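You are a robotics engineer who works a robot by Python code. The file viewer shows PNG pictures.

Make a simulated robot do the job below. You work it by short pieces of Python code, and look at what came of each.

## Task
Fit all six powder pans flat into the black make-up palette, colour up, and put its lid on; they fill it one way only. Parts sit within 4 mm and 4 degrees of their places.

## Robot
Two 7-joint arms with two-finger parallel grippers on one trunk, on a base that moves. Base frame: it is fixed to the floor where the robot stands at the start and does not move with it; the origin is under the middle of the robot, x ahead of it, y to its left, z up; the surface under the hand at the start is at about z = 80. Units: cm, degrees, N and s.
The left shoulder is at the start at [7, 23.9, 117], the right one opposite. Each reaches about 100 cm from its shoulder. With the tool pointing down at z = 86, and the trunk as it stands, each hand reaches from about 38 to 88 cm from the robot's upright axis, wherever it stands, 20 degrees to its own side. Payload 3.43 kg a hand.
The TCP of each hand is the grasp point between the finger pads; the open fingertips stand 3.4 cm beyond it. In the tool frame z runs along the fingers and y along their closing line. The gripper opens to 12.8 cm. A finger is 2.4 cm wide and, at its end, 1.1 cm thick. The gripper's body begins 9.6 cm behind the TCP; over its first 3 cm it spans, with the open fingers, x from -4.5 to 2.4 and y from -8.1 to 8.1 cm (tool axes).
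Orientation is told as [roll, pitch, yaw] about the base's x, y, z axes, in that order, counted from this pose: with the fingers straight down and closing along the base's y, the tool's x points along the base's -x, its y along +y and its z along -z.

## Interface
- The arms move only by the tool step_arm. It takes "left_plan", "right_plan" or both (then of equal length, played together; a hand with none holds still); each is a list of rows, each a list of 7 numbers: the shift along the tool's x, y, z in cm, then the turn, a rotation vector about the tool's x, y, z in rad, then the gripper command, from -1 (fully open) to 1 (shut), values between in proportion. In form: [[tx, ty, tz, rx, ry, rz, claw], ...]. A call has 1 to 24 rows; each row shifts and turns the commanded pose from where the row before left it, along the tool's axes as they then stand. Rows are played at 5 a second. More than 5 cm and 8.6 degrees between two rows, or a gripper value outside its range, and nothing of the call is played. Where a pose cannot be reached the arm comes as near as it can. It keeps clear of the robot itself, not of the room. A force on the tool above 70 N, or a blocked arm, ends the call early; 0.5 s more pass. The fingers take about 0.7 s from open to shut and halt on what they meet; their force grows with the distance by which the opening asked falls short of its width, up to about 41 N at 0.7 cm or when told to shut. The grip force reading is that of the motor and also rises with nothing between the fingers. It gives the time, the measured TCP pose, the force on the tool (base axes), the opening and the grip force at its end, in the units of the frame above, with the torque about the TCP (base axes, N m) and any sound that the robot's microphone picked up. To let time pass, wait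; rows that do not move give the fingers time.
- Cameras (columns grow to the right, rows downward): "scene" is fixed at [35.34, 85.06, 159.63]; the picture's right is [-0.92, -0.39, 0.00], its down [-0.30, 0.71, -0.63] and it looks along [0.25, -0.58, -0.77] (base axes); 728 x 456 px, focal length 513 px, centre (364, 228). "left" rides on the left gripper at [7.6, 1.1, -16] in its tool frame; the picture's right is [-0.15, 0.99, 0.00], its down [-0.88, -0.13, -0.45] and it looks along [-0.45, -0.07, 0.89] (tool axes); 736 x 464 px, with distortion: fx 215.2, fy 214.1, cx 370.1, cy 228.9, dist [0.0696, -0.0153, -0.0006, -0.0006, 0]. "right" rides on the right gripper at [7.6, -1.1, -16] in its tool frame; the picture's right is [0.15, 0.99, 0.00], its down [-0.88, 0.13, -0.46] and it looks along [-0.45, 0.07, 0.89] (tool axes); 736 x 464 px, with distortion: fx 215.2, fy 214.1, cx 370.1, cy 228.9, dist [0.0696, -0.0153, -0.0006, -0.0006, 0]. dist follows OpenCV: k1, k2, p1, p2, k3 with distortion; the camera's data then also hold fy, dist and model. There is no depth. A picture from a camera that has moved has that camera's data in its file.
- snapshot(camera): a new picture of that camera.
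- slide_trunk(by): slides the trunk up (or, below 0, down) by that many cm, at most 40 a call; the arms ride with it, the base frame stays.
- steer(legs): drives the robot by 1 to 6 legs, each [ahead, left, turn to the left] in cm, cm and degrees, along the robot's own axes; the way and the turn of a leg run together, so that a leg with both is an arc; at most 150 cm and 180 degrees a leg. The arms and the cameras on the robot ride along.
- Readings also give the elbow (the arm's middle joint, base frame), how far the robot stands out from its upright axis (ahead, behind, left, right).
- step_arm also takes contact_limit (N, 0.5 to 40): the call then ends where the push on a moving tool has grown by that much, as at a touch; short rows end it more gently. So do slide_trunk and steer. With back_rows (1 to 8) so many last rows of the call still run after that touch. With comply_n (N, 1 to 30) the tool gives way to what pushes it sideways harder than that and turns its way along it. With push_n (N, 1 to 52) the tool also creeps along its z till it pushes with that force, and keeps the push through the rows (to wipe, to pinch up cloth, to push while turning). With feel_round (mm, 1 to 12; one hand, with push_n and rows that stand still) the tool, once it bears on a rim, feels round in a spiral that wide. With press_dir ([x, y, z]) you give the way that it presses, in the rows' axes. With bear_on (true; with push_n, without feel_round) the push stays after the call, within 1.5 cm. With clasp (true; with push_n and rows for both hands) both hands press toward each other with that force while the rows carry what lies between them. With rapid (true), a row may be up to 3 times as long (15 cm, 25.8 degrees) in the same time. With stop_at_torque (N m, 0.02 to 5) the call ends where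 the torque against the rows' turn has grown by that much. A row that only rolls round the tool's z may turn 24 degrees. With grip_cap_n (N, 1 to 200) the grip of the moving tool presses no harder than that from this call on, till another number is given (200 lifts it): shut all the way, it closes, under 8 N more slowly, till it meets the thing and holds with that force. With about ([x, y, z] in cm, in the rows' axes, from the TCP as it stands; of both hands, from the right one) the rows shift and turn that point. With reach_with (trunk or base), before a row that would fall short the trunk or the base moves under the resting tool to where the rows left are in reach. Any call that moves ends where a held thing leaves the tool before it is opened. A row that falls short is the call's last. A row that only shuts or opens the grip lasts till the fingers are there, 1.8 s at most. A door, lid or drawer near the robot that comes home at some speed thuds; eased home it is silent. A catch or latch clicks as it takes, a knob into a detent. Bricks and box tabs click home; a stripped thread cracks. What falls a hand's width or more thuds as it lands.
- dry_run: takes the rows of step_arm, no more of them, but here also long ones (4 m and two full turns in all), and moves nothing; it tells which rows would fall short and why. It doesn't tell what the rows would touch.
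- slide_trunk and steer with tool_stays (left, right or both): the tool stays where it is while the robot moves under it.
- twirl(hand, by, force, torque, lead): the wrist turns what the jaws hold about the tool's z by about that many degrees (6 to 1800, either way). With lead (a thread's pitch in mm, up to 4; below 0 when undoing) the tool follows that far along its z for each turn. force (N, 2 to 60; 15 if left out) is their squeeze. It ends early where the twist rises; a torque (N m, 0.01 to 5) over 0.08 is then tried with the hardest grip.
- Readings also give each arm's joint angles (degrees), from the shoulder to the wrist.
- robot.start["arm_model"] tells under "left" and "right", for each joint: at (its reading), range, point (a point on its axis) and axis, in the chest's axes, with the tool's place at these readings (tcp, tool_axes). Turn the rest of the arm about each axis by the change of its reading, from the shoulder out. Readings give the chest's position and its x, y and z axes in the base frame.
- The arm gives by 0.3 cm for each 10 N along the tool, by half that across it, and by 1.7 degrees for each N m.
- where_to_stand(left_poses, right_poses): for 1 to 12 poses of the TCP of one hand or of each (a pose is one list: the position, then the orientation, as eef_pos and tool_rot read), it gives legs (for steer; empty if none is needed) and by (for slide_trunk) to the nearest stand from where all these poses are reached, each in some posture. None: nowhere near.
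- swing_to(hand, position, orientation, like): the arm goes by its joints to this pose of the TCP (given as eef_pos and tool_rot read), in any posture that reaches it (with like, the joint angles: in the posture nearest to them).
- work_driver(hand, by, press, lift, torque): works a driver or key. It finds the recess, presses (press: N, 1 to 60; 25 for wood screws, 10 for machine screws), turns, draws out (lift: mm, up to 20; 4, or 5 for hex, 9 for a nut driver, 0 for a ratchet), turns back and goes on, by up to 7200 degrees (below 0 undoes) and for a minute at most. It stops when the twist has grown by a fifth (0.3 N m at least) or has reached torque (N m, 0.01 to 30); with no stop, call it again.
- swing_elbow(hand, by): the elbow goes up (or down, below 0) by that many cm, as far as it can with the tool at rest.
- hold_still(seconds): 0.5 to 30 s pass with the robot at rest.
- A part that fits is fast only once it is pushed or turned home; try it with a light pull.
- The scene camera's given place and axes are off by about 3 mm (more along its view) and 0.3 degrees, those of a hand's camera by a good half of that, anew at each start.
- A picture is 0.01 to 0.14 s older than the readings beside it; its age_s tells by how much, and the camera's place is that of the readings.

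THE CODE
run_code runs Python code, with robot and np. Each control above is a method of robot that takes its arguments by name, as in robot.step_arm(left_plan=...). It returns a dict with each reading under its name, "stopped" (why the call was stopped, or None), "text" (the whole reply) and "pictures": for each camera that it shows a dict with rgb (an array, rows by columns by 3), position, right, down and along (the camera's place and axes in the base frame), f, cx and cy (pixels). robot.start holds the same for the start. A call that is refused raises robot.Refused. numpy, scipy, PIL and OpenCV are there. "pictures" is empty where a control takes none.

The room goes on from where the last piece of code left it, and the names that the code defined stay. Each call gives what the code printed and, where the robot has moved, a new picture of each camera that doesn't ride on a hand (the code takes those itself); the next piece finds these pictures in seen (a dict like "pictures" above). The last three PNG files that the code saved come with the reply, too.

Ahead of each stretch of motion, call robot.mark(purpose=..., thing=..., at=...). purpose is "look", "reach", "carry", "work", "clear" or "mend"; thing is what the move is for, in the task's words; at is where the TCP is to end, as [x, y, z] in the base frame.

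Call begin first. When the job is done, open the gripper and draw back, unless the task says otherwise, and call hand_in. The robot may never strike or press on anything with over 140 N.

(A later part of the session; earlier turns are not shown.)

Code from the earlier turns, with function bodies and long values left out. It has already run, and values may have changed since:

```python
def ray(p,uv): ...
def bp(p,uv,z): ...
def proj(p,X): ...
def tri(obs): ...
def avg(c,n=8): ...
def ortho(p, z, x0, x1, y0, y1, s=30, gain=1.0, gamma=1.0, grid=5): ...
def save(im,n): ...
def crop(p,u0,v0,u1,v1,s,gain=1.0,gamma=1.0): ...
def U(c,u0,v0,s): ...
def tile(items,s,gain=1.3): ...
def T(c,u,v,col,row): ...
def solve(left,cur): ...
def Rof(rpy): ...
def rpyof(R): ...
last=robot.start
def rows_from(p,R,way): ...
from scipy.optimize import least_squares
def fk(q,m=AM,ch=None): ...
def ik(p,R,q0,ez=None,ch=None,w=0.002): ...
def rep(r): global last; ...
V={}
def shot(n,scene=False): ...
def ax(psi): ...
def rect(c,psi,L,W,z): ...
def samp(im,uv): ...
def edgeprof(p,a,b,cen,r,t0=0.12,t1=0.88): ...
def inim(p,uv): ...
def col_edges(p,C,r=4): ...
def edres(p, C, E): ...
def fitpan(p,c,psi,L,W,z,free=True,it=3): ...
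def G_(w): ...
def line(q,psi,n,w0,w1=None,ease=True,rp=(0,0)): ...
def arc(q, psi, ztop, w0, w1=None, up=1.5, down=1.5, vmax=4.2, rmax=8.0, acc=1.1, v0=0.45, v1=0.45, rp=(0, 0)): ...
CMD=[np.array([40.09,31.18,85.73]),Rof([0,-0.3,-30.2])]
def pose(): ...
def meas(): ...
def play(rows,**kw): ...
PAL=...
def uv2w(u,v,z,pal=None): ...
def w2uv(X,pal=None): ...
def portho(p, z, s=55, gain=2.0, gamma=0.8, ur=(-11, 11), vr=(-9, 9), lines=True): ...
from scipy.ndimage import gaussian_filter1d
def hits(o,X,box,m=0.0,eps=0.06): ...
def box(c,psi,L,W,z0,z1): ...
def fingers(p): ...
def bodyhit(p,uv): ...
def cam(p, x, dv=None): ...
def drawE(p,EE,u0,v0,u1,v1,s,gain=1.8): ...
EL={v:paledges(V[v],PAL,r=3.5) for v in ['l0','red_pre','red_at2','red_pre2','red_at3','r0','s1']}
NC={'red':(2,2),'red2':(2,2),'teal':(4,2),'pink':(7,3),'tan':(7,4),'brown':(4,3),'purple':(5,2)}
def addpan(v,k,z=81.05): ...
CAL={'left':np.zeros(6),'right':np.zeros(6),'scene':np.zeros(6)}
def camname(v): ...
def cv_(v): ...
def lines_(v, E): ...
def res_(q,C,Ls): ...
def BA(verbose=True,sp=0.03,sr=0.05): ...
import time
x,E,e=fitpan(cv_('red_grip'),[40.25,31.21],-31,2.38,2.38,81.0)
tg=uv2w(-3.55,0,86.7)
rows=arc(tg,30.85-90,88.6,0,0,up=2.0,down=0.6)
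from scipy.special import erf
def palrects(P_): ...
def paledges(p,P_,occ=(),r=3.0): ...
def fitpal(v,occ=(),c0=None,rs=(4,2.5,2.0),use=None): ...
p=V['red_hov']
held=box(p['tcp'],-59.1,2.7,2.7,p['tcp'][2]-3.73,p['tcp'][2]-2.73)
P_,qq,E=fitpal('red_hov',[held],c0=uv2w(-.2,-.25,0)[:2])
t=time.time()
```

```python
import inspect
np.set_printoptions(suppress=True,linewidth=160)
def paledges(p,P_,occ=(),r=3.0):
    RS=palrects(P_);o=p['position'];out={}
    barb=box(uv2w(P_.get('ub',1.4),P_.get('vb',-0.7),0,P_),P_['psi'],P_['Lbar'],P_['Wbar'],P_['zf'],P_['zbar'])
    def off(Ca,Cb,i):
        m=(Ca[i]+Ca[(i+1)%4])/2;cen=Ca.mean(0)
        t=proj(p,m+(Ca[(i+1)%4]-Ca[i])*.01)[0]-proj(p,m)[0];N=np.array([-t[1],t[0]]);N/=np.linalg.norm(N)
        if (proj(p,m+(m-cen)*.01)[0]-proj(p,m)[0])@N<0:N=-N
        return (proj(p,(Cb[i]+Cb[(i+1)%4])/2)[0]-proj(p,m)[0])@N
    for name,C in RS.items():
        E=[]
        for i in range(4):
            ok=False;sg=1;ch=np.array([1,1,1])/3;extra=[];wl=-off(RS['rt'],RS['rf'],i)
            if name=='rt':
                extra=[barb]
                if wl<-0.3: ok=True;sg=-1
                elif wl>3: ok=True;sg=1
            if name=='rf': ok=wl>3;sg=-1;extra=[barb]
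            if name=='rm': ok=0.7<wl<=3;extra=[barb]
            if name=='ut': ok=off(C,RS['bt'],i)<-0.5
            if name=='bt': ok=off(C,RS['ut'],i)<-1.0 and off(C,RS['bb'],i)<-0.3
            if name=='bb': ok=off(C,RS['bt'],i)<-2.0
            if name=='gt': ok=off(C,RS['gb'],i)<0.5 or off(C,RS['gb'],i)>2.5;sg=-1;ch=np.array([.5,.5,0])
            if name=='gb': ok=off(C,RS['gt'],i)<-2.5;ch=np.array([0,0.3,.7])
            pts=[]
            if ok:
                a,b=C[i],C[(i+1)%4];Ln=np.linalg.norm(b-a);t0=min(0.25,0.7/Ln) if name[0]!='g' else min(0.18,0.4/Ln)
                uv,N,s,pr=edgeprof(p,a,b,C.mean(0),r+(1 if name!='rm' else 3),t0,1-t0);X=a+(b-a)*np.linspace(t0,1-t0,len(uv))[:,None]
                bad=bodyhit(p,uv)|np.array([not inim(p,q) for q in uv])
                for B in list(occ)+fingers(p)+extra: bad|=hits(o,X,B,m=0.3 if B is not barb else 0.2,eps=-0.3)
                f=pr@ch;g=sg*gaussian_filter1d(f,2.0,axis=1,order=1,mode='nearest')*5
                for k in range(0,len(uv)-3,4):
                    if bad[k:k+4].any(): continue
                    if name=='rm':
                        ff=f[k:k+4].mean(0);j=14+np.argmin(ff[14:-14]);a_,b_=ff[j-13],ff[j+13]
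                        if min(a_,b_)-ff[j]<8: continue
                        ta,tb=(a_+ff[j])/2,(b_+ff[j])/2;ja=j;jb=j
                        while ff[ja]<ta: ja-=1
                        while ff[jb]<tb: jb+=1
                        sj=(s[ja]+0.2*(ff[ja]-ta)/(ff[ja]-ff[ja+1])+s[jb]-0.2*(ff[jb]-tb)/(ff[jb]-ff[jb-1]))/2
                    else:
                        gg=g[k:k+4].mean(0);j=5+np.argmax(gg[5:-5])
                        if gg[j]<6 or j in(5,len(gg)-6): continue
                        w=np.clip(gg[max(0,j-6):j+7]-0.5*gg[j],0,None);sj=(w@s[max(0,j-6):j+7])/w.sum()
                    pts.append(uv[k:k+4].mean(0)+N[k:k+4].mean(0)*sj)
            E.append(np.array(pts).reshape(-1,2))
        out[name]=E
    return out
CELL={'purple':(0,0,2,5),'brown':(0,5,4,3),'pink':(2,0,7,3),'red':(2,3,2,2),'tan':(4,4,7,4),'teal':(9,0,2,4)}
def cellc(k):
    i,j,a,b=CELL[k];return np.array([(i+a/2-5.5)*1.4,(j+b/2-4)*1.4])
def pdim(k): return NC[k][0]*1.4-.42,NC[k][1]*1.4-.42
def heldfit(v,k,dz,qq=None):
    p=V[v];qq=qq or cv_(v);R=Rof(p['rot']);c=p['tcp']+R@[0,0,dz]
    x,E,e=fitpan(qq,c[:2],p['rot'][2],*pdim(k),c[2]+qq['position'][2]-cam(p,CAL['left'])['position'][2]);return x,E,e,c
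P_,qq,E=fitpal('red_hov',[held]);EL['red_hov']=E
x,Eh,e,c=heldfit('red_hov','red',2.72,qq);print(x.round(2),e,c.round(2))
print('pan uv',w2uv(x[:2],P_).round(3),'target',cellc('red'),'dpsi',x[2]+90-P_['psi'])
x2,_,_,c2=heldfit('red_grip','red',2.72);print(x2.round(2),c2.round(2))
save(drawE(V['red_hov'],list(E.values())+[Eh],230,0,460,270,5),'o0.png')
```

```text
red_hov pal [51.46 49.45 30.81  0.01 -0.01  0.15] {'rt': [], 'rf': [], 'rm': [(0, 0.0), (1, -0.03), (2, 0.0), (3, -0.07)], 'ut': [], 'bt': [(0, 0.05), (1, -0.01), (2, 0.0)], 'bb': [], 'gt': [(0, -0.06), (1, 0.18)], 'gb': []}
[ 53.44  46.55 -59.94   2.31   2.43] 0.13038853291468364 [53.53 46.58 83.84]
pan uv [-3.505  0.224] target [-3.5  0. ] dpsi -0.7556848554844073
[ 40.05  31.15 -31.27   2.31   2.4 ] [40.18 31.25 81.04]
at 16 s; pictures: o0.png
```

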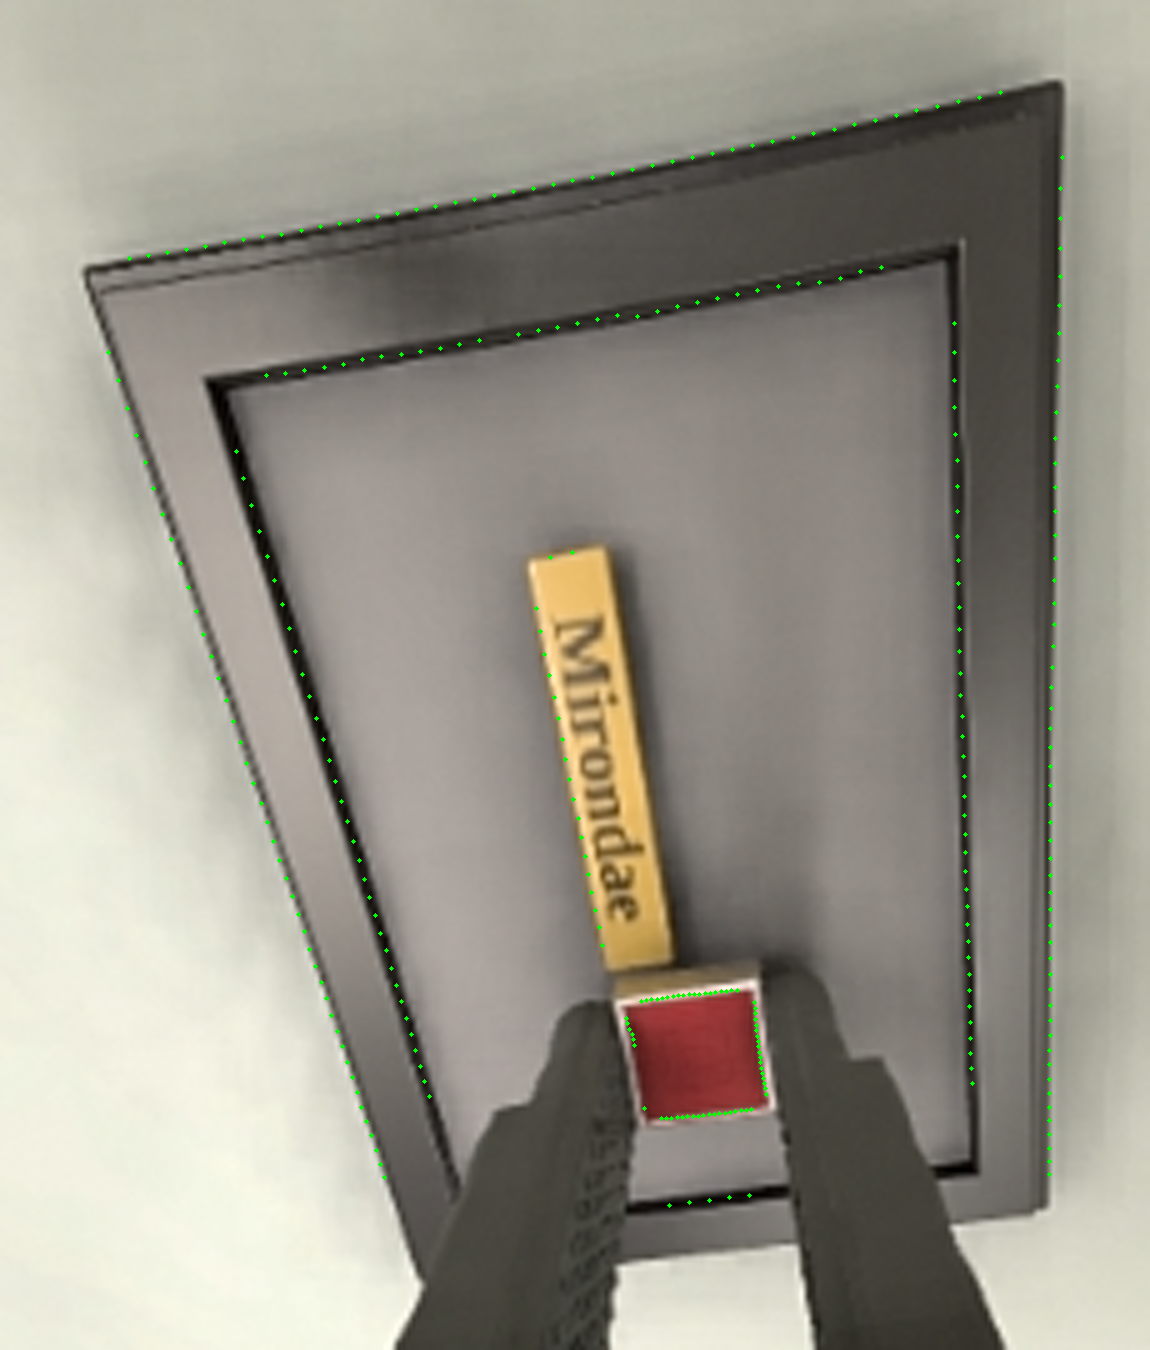

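```python
def col_edges(p,C,r=4):
    cen=C.mean(0);g=np.array([C[0]+(C[1]-C[0])*a+(C[3]-C[0])*b for a in np.linspace(.2,.8,7) for b in np.linspace(.2,.8,7)])
    cs=samp(p['rgb'],proj(p,g));ch=np.linalg.norm(cs-cs.mean(1)[:,None],axis=1);c0=np.median(cs[ch>=np.median(ch)],0)
    nt=np.array([1,0.98,0.88]);nt/=np.linalg.norm(nt);d=c0-nt*(c0@nt);d/=d@d
    out=[]
    for i in range(4):
        uv,N,s,pr=edgeprof(p,C[i],C[(i+1)%4],cen,r+1);f=pr@d;pts=[];n=len(uv)
        X=C[i]+(C[(i+1)%4]-C[i])*np.linspace(.12,.88,n)[:,None];bad=bodyhit(p,uv)
        for B in p.get('occ',[]): bad|=hits(p['position'],X,B,m=0.1,eps=0.35)
        for k in range(n):
            if bad[k] or not inim(p,uv[k]) or not 0.5<f[k,:4].mean()<1.4: continue
            j=np.argmax(f[k]<0.4)
            if j<10: continue
            lv=f[k,max(0,j-14):j-8].mean()
            if lv<0.5: continue
            j=j-9+np.argmax(f[k,j-9:]<lv/2)
            if not f[k,j-1]>lv/2>f[k,j]: continue
            pts.append(uv[k]+N[k]*(s[j-1]+0.2*(f[k,j-1]-lv/2)/(f[k,j-1]-f[k,j])))
        out.append(np.array(pts).reshape(-1,2))
    return out
x,Eh,e,c=heldfit('red_hov','red',2.72,qq);print(x.round(2),e,c.round(2),w2uv(x[:2],P_).round(3),x[2]+90-P_['psi'])
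a,b=ax(P_['psi']);d=np.array([-3.50,0.0])-w2uv(x[:2],P_);dw=a*d[0]+b*d[1];print(dw)
q=CMD[0]+dw;psi=rpyof(CMD[1])[2]+0.2
def descend(q,psi,zfast,zend,step=0.12,n=3,g=1.0,rp=(0,0)):
    p,R=pose();Q=Rof([rp[0],rp[1],psi]);way=[]
    zs=list(np.linspace(p[2],zfast,n+1)[1:])+list(np.arange(zfast-step,zend,-step))+[zend]
    for i,z in enumerate(zs): way.append((np.array([q[0],q[1],z]),Q,g))
    return rows_from(p,R,way)
play(descend(q,psi,85.7,84.95),contact_limit=2.5)
p=shot('red_set')
held=box(p['tcp'],-59.1,2.7,2.7,p['tcp'][2]-3.73,p['tcp'][2]-2.73)
P_,qq,E=fitpal('red_set',[held]);x,Eh,e,c=heldfit('red_set','red',2.72,qq);print(x.round(2),e,c.round(2),w2uv(x[:2],P_).round(3),x[2]+90-P_['psi'])
save(crop(p,310,130,430,260,9,gain=1.6),'left.png')
```

```text
[ 53.44  46.54 -59.85   2.37   2.44] 0.07932137938080686 [53.53 46.58 83.84] [-3.515  0.212] -0.6632468056965486
[-0.19008569 -0.09583463  0.        ]
t 17.8 pos [53.28, 46.42, 85.53] rot [0.1, -0.2, -59.0] F [0.6, -1.1, 1.4] T [-0.05, -0.02, -0.01] w 2.67 gf 8.4 q [56.1, 68.2, -58.0, 106.4, 78.4, -93.0, -24.7] stop stopped in row 6 (left hand): the force on the tool changed by as much as was asked; the commanded pose now lies on the row's line, as far along as the tool got
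  > left joints allow a turn about the tool's z of: [140.0, -200.0]
  > stopped in row 6 (left hand): the force on the tool changed by as much as was asked; the commanded pose now lies on the row's line, as far along as the tool got
  err [-0.08 -0.01  0.  ] [ 0.1  -0.2  -0.05]
red_set pal [51.34 49.4  30.78 -0.09  0.03  0.08] {'rt': [], 'rf': [], 'rm': [(0, -0.0), (1, -0.04), (2, -0.01), (3, -0.03)], 'ut': [(3, -0.04)], 'bt': [(0, 0.04), (1, -0.01), (2, 0.02)], 'bb': [], 'gt': [(0, -0.05), (1, 0.16)], 'gb': []}
[ 53.13  46.45 -59.91   2.37   2.44] 0.07111232691707668 [53.29 46.41 82.81] [-3.452  0.024] -0.6976695965341726
at 18 s; pictures: scene, left.png
```

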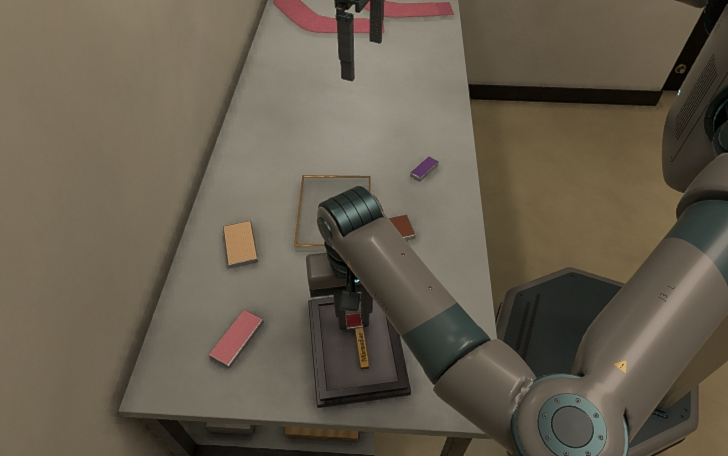

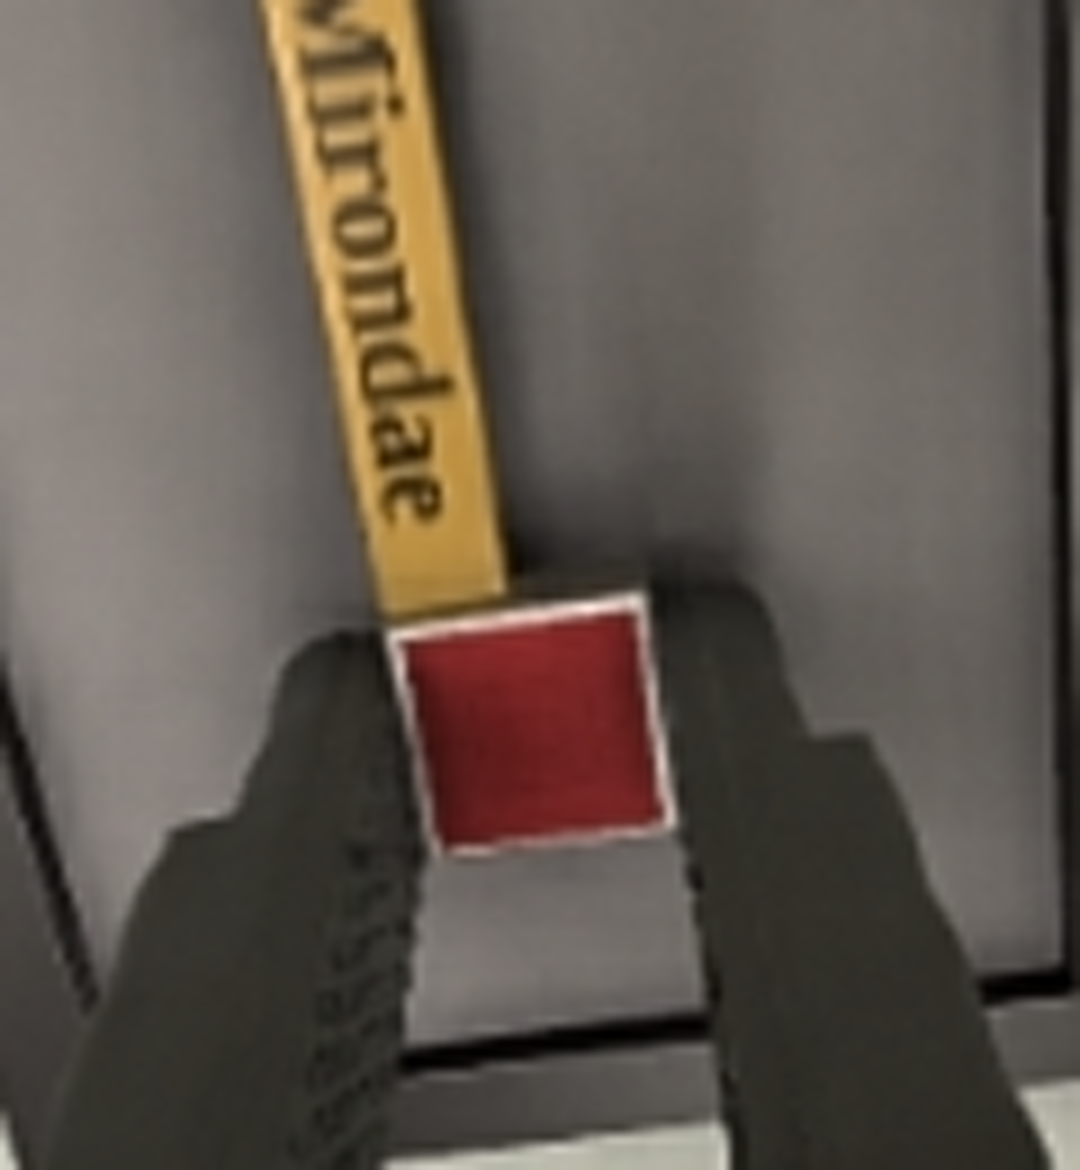

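```python
robot.mark(purpose='clear',thing='red powder pan',at=[53.3,46.4,89])
play([[0,0,0,0,0,0,G_(3.6)]])
p=shot('red_rel')
P_,qq,E=fitpal('red_rel',[held])
for dz in [2.72,2.82,2.92]:
    x,Eh,e,c=heldfit('red_rel','red',dz,qq);print(dz,x.round(2),e,c.round(2),w2uv(x[:2],P_).round(3),x[2]+90-P_['psi'])
print([np.mean(e,0).round(2) for e in Eh],[np.mean(e,0).round(2) for e in heldfit('red_set','red',2.72)[1]])
save(crop(p,310,130,430,260,9,gain=1.6),'left.png')
```

```text
t 18.4 pos [53.22, 46.49, 85.63] rot [0.0, -0.2, -59.0] F [0.5, -0.1, -0.1] T [0.02, 0.01, -0.03] w 3.54 gf 0.1 q [56.1, 68.3, -58.0, 106.5, 78.5, -93.1, -24.6] stop None
  > left joints allow a turn about the tool's z of: [140.0, -200.0]
  err [-0.14  0.06  0.1 ] [ 0.   -0.2  -0.05]
red_rel pal [51.32 49.36 30.78 -0.13  0.04  0.09] {'rt': [], 'rf': [], 'rm': [(0, 0.0), (1, -0.03), (2, -0.01), (3, -0.05)], 'ut': [(3, -0.03)], 'bt': [(0, 0.05), (1, -0.01), (2, 0.01)], 'bb': [], 'gt': [(0, -0.05), (1, 0.11)], 'gb': []}
2.72 [ 53.1   46.42 -59.27   2.39   2.42] 0.07812262855662969 [53.22 46.48 82.91] [-3.43   0.029] -0.04975774306111802
2.82 [ 53.11  46.38 -59.27   2.4    2.43] 0.07815737831137343 [53.23 46.48 82.81] [-3.471  0.022] -0.04990678551393657
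2.92 [ 53.13  46.35 -59.27   2.41   2.45] 0.07819792222663188 [53.23 46.48 82.71] [-3.513  0.015] -0.04963010329879225
[array([367.27, 199.62]), array([381.96, 210.11]), array([371.03, 223.42]), array([356.51, 213.44])] [array([367.19, 198.68]), array([381.63, 209.39]), array([370.68, 222.65]), array([356.4 , 212.46])]
at 18 s; pictures: scene, left.png
```

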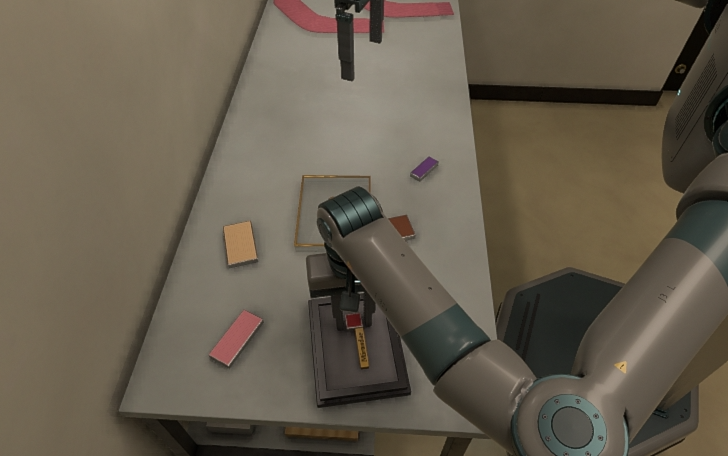

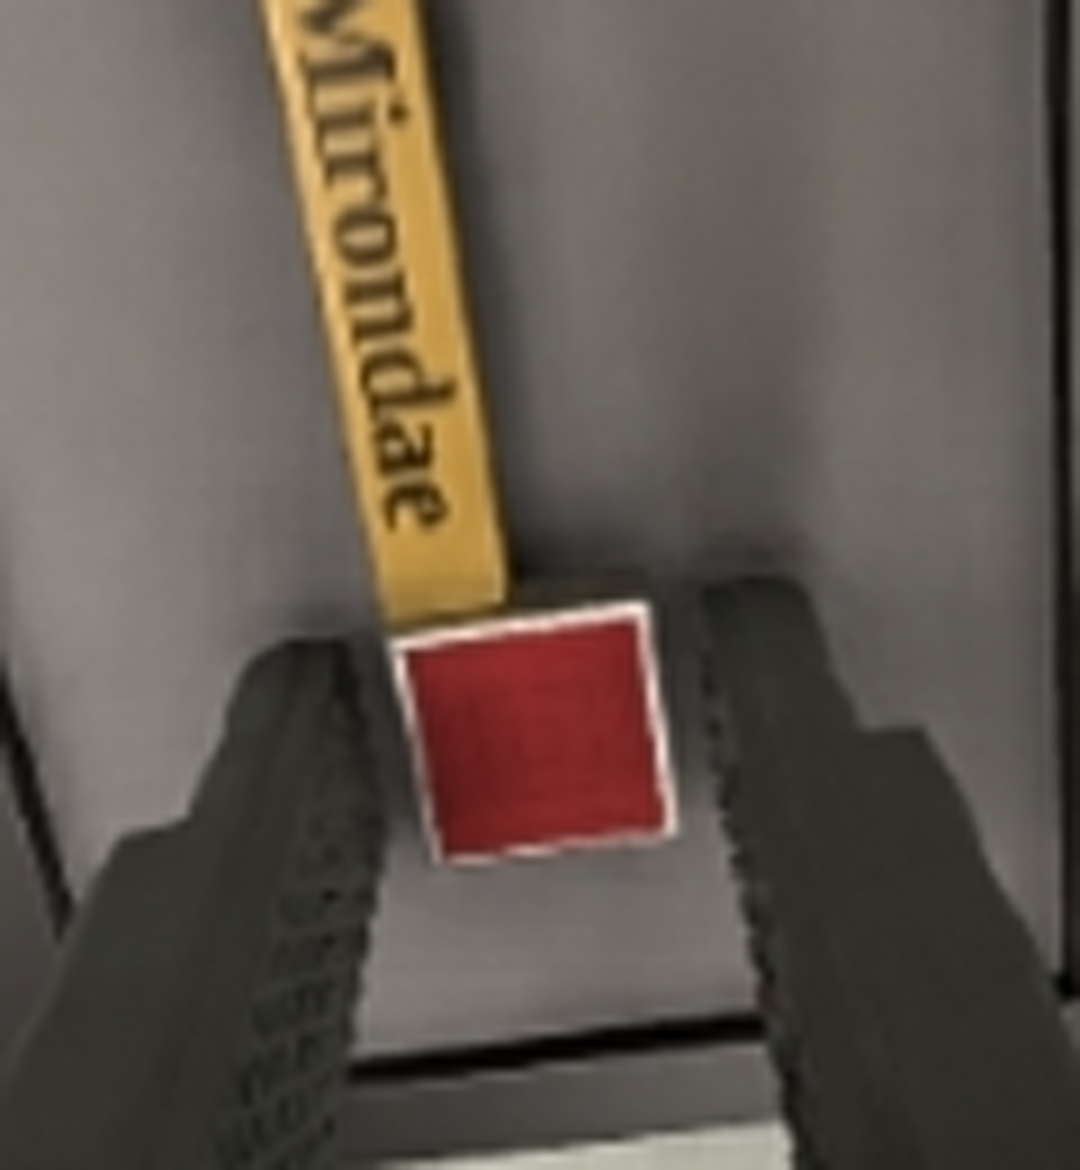

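```python
robot.mark(purpose='reach',thing='pink powder pan',at=[70.7,56.05,83.8])
rows=arc([70.72,56.08,85.8],-5.45,89.5,3.6,11.4,up=1.8,down=1.0);dr=robot.dry_run(left_plan=rows)['text'];print(len(rows),dr)
if 'every row' in dr:
    play(rows)
    p=shot('pink_pre');qq=cv_('pink_pre')
    x,E,e=fitpan(qq,[70.7,56.08],-5.45,*pdim('pink'),81.04);print(x.round(2),[len(i) for i in E],e)
    save(drawE(p,[E],220,60,520,300,4,gain=1.3),'left.png')
```

```text
11 every row is in reach
t 21.1 pos [70.66, 56.18, 85.88] rot [-0.1, 0.1, -5.4] F [0.3, -0.1, -0.5] T [-0.02, 0.0, 0.0] w 11.39 gf 0.0 q [68.7, 47.5, -55.4, 54.4, 67.6, -96.0, -4.1] stop None
  > left joints allow a turn about the tool's z of: [170.0, -180.0]
  err [-0.06  0.1   0.08] [-0.1   0.1   0.05]
[70.74 55.96 -5.41  9.47  3.86] [73, 27, 67, 26] 0.05958983846460089
at 21 s; pictures: scene, left.png
```

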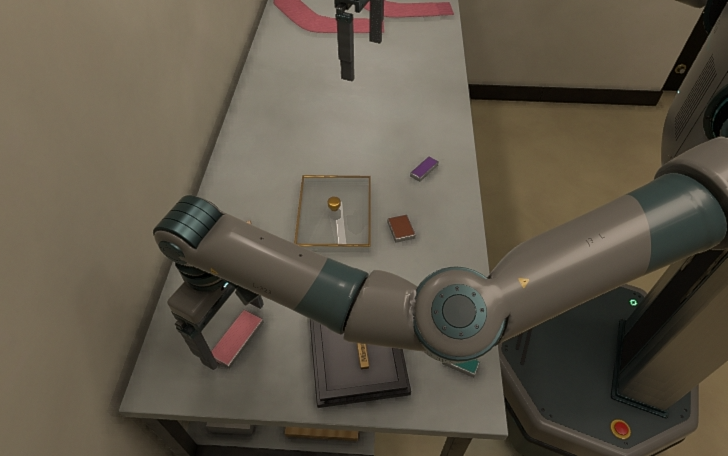

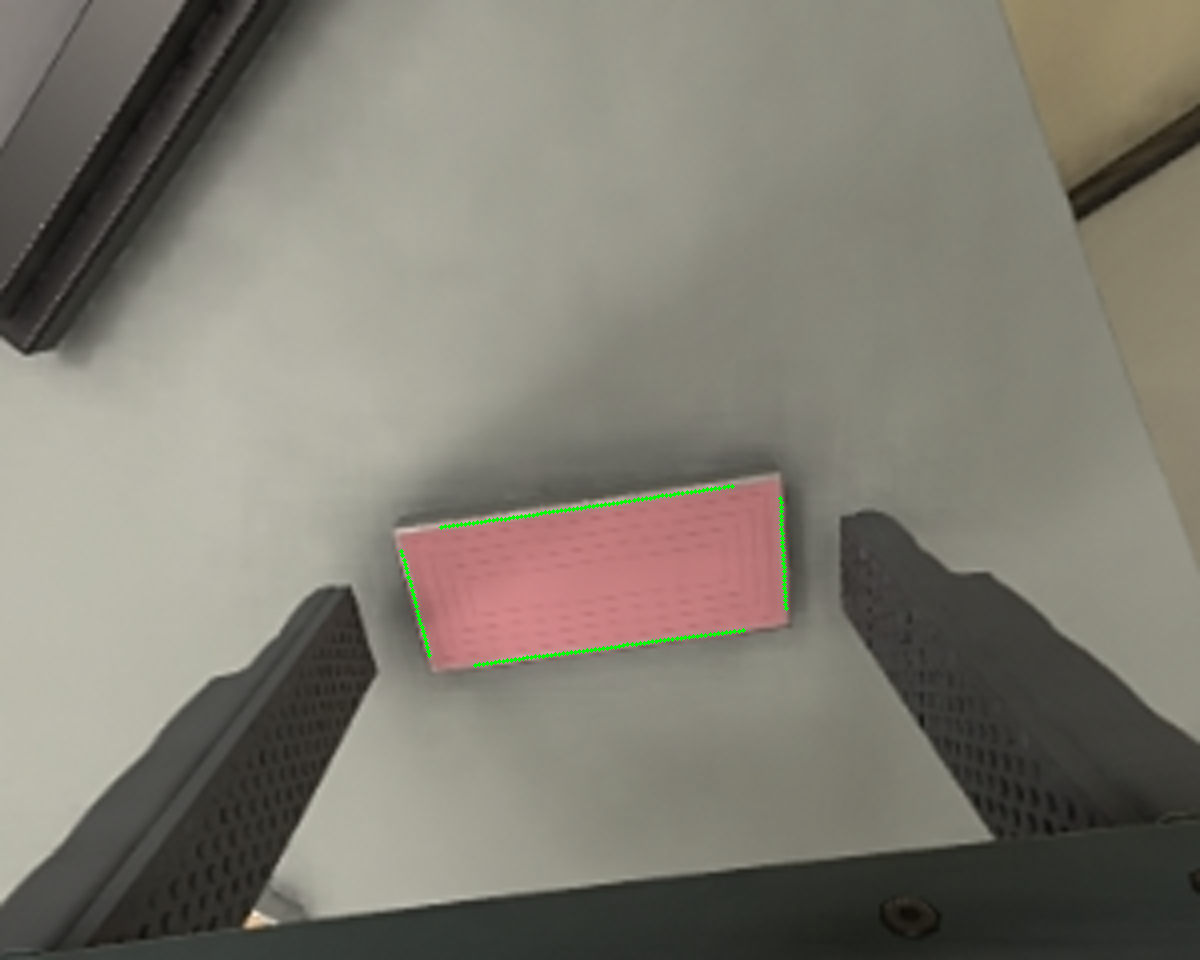

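```python
def grasp(k,x,z,w0,w1,cap=12):
    a,b=ax(x[2]);tgt=np.r_[x[:2],0]+0.13*a;m=meas()[0]
    q=np.r_[(CMD[0]+0.5*(tgt-m)+0.5*(tgt-CMD[0]))[:2],z]
    play(line(q,x[2],3,w0,w1),contact_limit=4)
    p=shot(k+'_at');y,E,e=fitpan(cv_(k+'_at'),x[:2],x[2],*pdim(k),81.04);print('at',y.round(2),[len(i) for i in E],round(e,2))
    if last['stopped'] or np.linalg.norm(y[:2]-x[:2])>0.35 or min(len(i) for i in E)<5:
        save(crop(p,220,60,520,300,4,gain=1.3),'left.png');return False
    play([[0,0,0,0,0,0,1]]*2,grip_cap_n=cap)
    p=shot(k+'_grip');y,E,e=fitpan(cv_(k+'_grip'),x[:2],x[2],*pdim(k),81.04);print('grip',y.round(2),[len(i) for i in E],round(e,2))
    save(crop(p,280,140,460,270,7,gain=1.4),'left.png');return True
print(grasp('pink',x,83.8,11.4,10.8))
```

```text
t 23.3 pos [70.87, 56.08, 83.74] rot [-0.1, 0.0, -5.4] F [0.5, -0.1, 0.6] T [-0.02, 0.01, -0.01] w 10.88 gf 0.0 q [67.3, 46.7, -55.4, 53.0, 67.1, -94.1, -4.7] stop None
  > left joints allow a turn about the tool's z of: [160.0, -180.0]
  err [ 0.08  0.04 -0.06] [-0.1   0.    0.01]
at [70.67 55.88 -5.39  9.49  3.87] [80, 29, 73, 29] 0.07
t 24.9 pos [70.82, 56.18, 83.97] rot [-0.1, 0.0, -5.4] F [0.4, 0.5, 1.8] T [0.07, -0.04, 0.02] w 9.66 gf 10.5 q [67.4, 46.7, -55.3, 52.9, 67.1, -94.1, -4.8] stop None
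  > left joints allow a turn about the tool's z of: [160.0, -180.0]
  err [0.03 0.14 0.17] [-0.1   0.    0.01]
grip [70.72 56.03 -5.2   9.51  3.88] [80, 29, 73, 29] 0.08
True
at 25 s; pictures: scene, left.png
```

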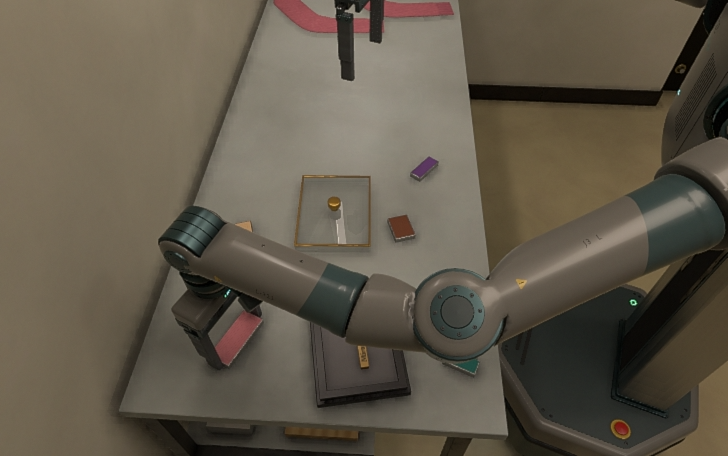

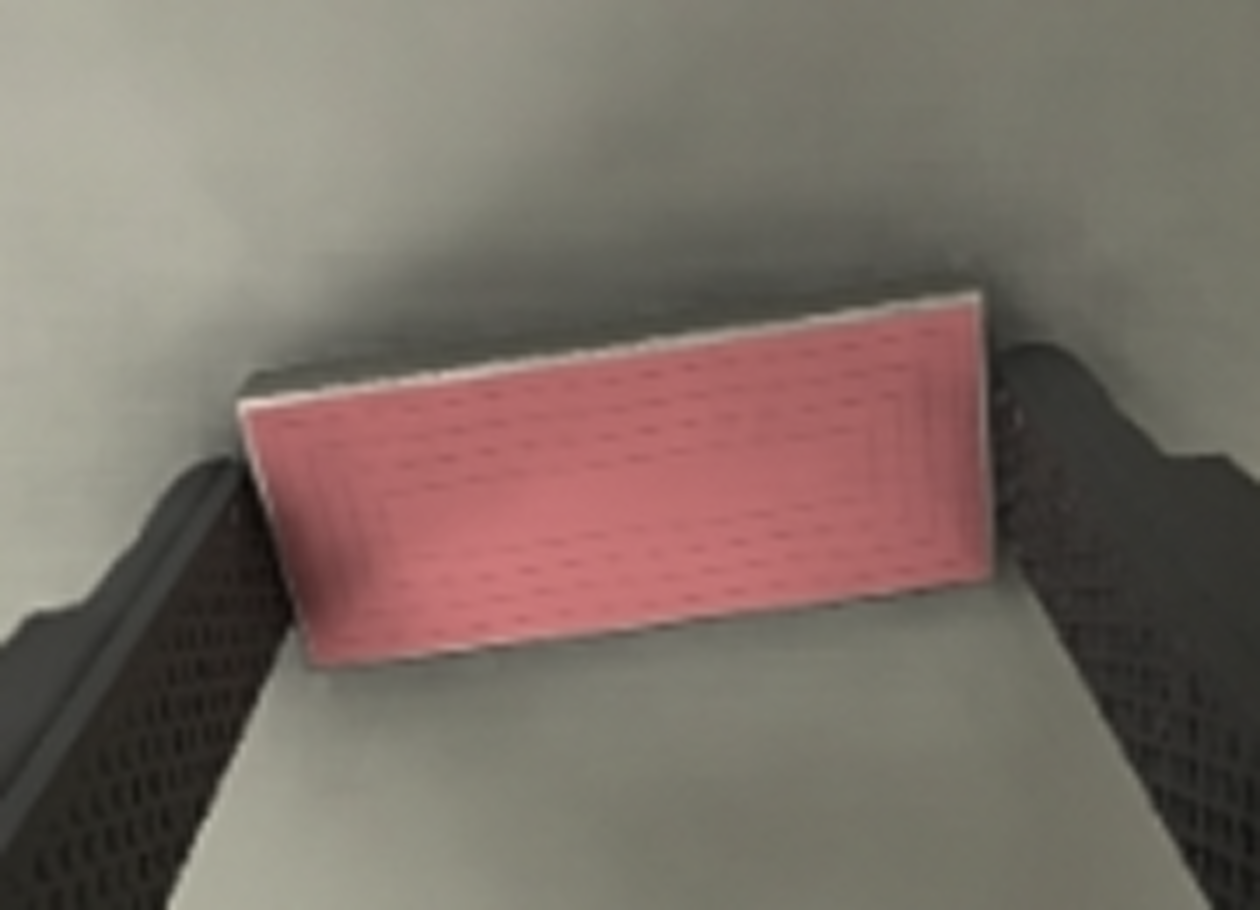

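```python
p=V['l0'];Mc=np.c_[p['right'],p['down'],p['along']];Rt=Rof([-0.08,0,0]);
MT=np.array([[-0.15,0.99,0],[-0.88,-0.13,-0.45],[-0.45,-0.07,0.89]]).T
Ms=[Rof(V[v]['rot']).T@np.c_[V[v]['right'],V[v]['down'],V[v]['along']] for v in V if 'tcp' in V[v]]
Uu,_,Vt=np.linalg.svd(np.mean(Ms,0));MT=Uu@Vt;print(MT.T.round(4))
for v,p in V.items():
    if 'tcp' in p:
        R=np.c_[p['right'],p['down'],p['along']]@MT.T
        print(v,p['tcp'],(R.T@(p['position']-p['tcp'])).round(2),(rpyof(R)-p['rot']).round(2))
print(robot.snapshot(camera='left').keys())
```

```text
[[-0.1463  0.9892  0.0005]
 [-0.8805 -0.13   -0.4558]
 [-0.4508 -0.0671  0.8901]]
red_pre [37.   36.08 90.48] [  7.68   1.2  -15.95] [ 0.01 -0.11 -0.09]
l0 [ 37.76  49.31 111.51] [  7.57   1.04 -16.03] [ 0.14  0.05 -0.1 ]
red_at [36.83 35.96 83.44] [  7.69   1.19 -15.92] [-0.03 -0.    0.06]
red_at2 [36.83 35.96 83.44] [  7.69   1.19 -15.92] [-0.03 -0.    0.06]
red_pre2 [39.99 31.16 85.75] [  7.5    1.26 -15.98] [-0.03  0.07  0.09]
red_at3 [40.1  31.26 83.46] [  7.55   1.27 -15.91] [ 0.01 -0.05  0.04]
red_grip [40.19 31.26 83.76] [  7.58   1.09 -16.04] [ 0.03  0.   -0.09]
red_hov [53.54 46.59 86.56] [  7.46   1.08 -16.01] [0.09 0.03 0.08]
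red_set [53.28 46.42 85.53] [  7.62   1.15 -16.01] [-0.15 -0.02 -0.12]
red_rel [53.22 46.49 85.63] [  7.57   1.11 -15.9 ] [-0.14 -0.02 -0.1 ]
pink_pre [70.66 56.18 85.88] [  7.58   1.11 -16.03] [ 0.02 -0.06  0.06]
pink_at [70.87 56.08 83.74] [  7.7    1.01 -16.12] [0.03 0.01 0.  ]
pink_grip [70.82 56.18 83.97] [  7.64   1.1  -16.04] [0.06 0.1  0.11]
dict_keys(['stopped', 'text', 'taken', 'pictures'])
at 25 s; pictures: none, as the robot has not moved
```

```python
PLACED={'red':[-3.47,0.02,-0.1]}
def pbox(k,P_=None):
    P_=P_ or PAL;i,j,a,b=CELL[k];u,v,dp=PLACED[k]
    return box(uv2w(u,v,0,P_),P_['psi']+dp,a*1.4-.12,b*1.4-.12,P_['zf'],P_['zf']+1.03)
def look(name,k,dz,draw=True,win=None):
    p=shot(name);held=box(p['tcp'],p['rot'][2],NC[k][0]*1.4-.1,NC[k][1]*1.4-.1,p['tcp'][2]-dz-1.0,p['tcp'][2]-dz)
    P_,qq,E=fitpal(name,[held]+[pbox(j) for j in PLACED if j!=k]);x,Eh,e,c=heldfit(name,k,dz,qq)
    uv=w2uv(x[:2],P_);dp=(x[2]-P_['psi']+45)%90-45;zb=c[2]+qq['position'][2]-cv_(name)['position'][2]-1.02
    print('held',k,x.round(2),[len(i) for i in Eh],round(e,2),'| uv',uv.round(3),'off',(uv-cellc(k)).round(3),'dpsi %.2f'%dp,'bottom %.2f'%zb)
    if draw:
        cc=proj(qq,palrects(P_)['bt']);u0,v0=np.maximum(cc.min(0)-8,0).astype(int);u1,v1=np.minimum(cc.max(0)+8,[736,300]).astype(int)
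        save(drawE(p,list(E.values())+[Eh],u0,v0,u1,v1,int(min(1400/(u1-u0),1200/(v1-v0)))),'o0.png')
    return dict(P=P_,q=qq,uv=uv,dp=dp,E=E,Eh=Eh,zb=zb,x=x,held=held)
tg=uv2w(*cellc('pink'),86.85);a,b=ax(PAL['psi']);tg=tg+0.13*a+0.08*b+[-0.04,-0.05,0]
robot.mark(purpose='carry',thing='pink powder pan',at=[round(tg[0],2),round(tg[1],2),85.5])
rows=arc(tg,30.7,88.8,0,0,up=2.0,down=0.7);dr=robot.dry_run(left_plan=rows)['text'];print(len(rows),dr)
if 'every row' in dr:
    play(rows);H=look('pink_hov','pink',2.74)
    save(portho(H['q'],82.6),'o1.png')
```

```text
10 every row is in reach
t 27.3 pos [48.33, 47.89, 86.91] rot [-0.3, 0.2, 30.7] F [0.6, 0.6, 0.1] T [-0.01, 0.0, 0.0] w 9.66 gf 11.1 q [47.8, 74.5, -49.6, 114.0, 80.3, -93.3, 66.1] stop None
  > left joints allow a turn about the tool's z of: [230.0, -100.0]
  err [-0.1   0.14  0.06] [-0.3  0.2 -0. ]
pink_hov pal [51.61 49.27 31.21  0.09  0.09 -0.03] {'rt': [(0, 0.23)], 'rf': [], 'rm': [(1, -0.18), (3, -0.19)], 'ut': [], 'bt': [(1, 0.03)], 'bb': [(0, -0.07)], 'gt': [(2, 0.11)], 'gb': []}
held pink [48.37 47.55 30.87  9.34  3.88] [80, 30, 34, 29] 0.13 | uv [ 0.202 -3.666] off [ 0.202 -0.166] dpsi -0.34 bottom 83.23
at 27 s; pictures: scene, o0.png, o1.png
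```

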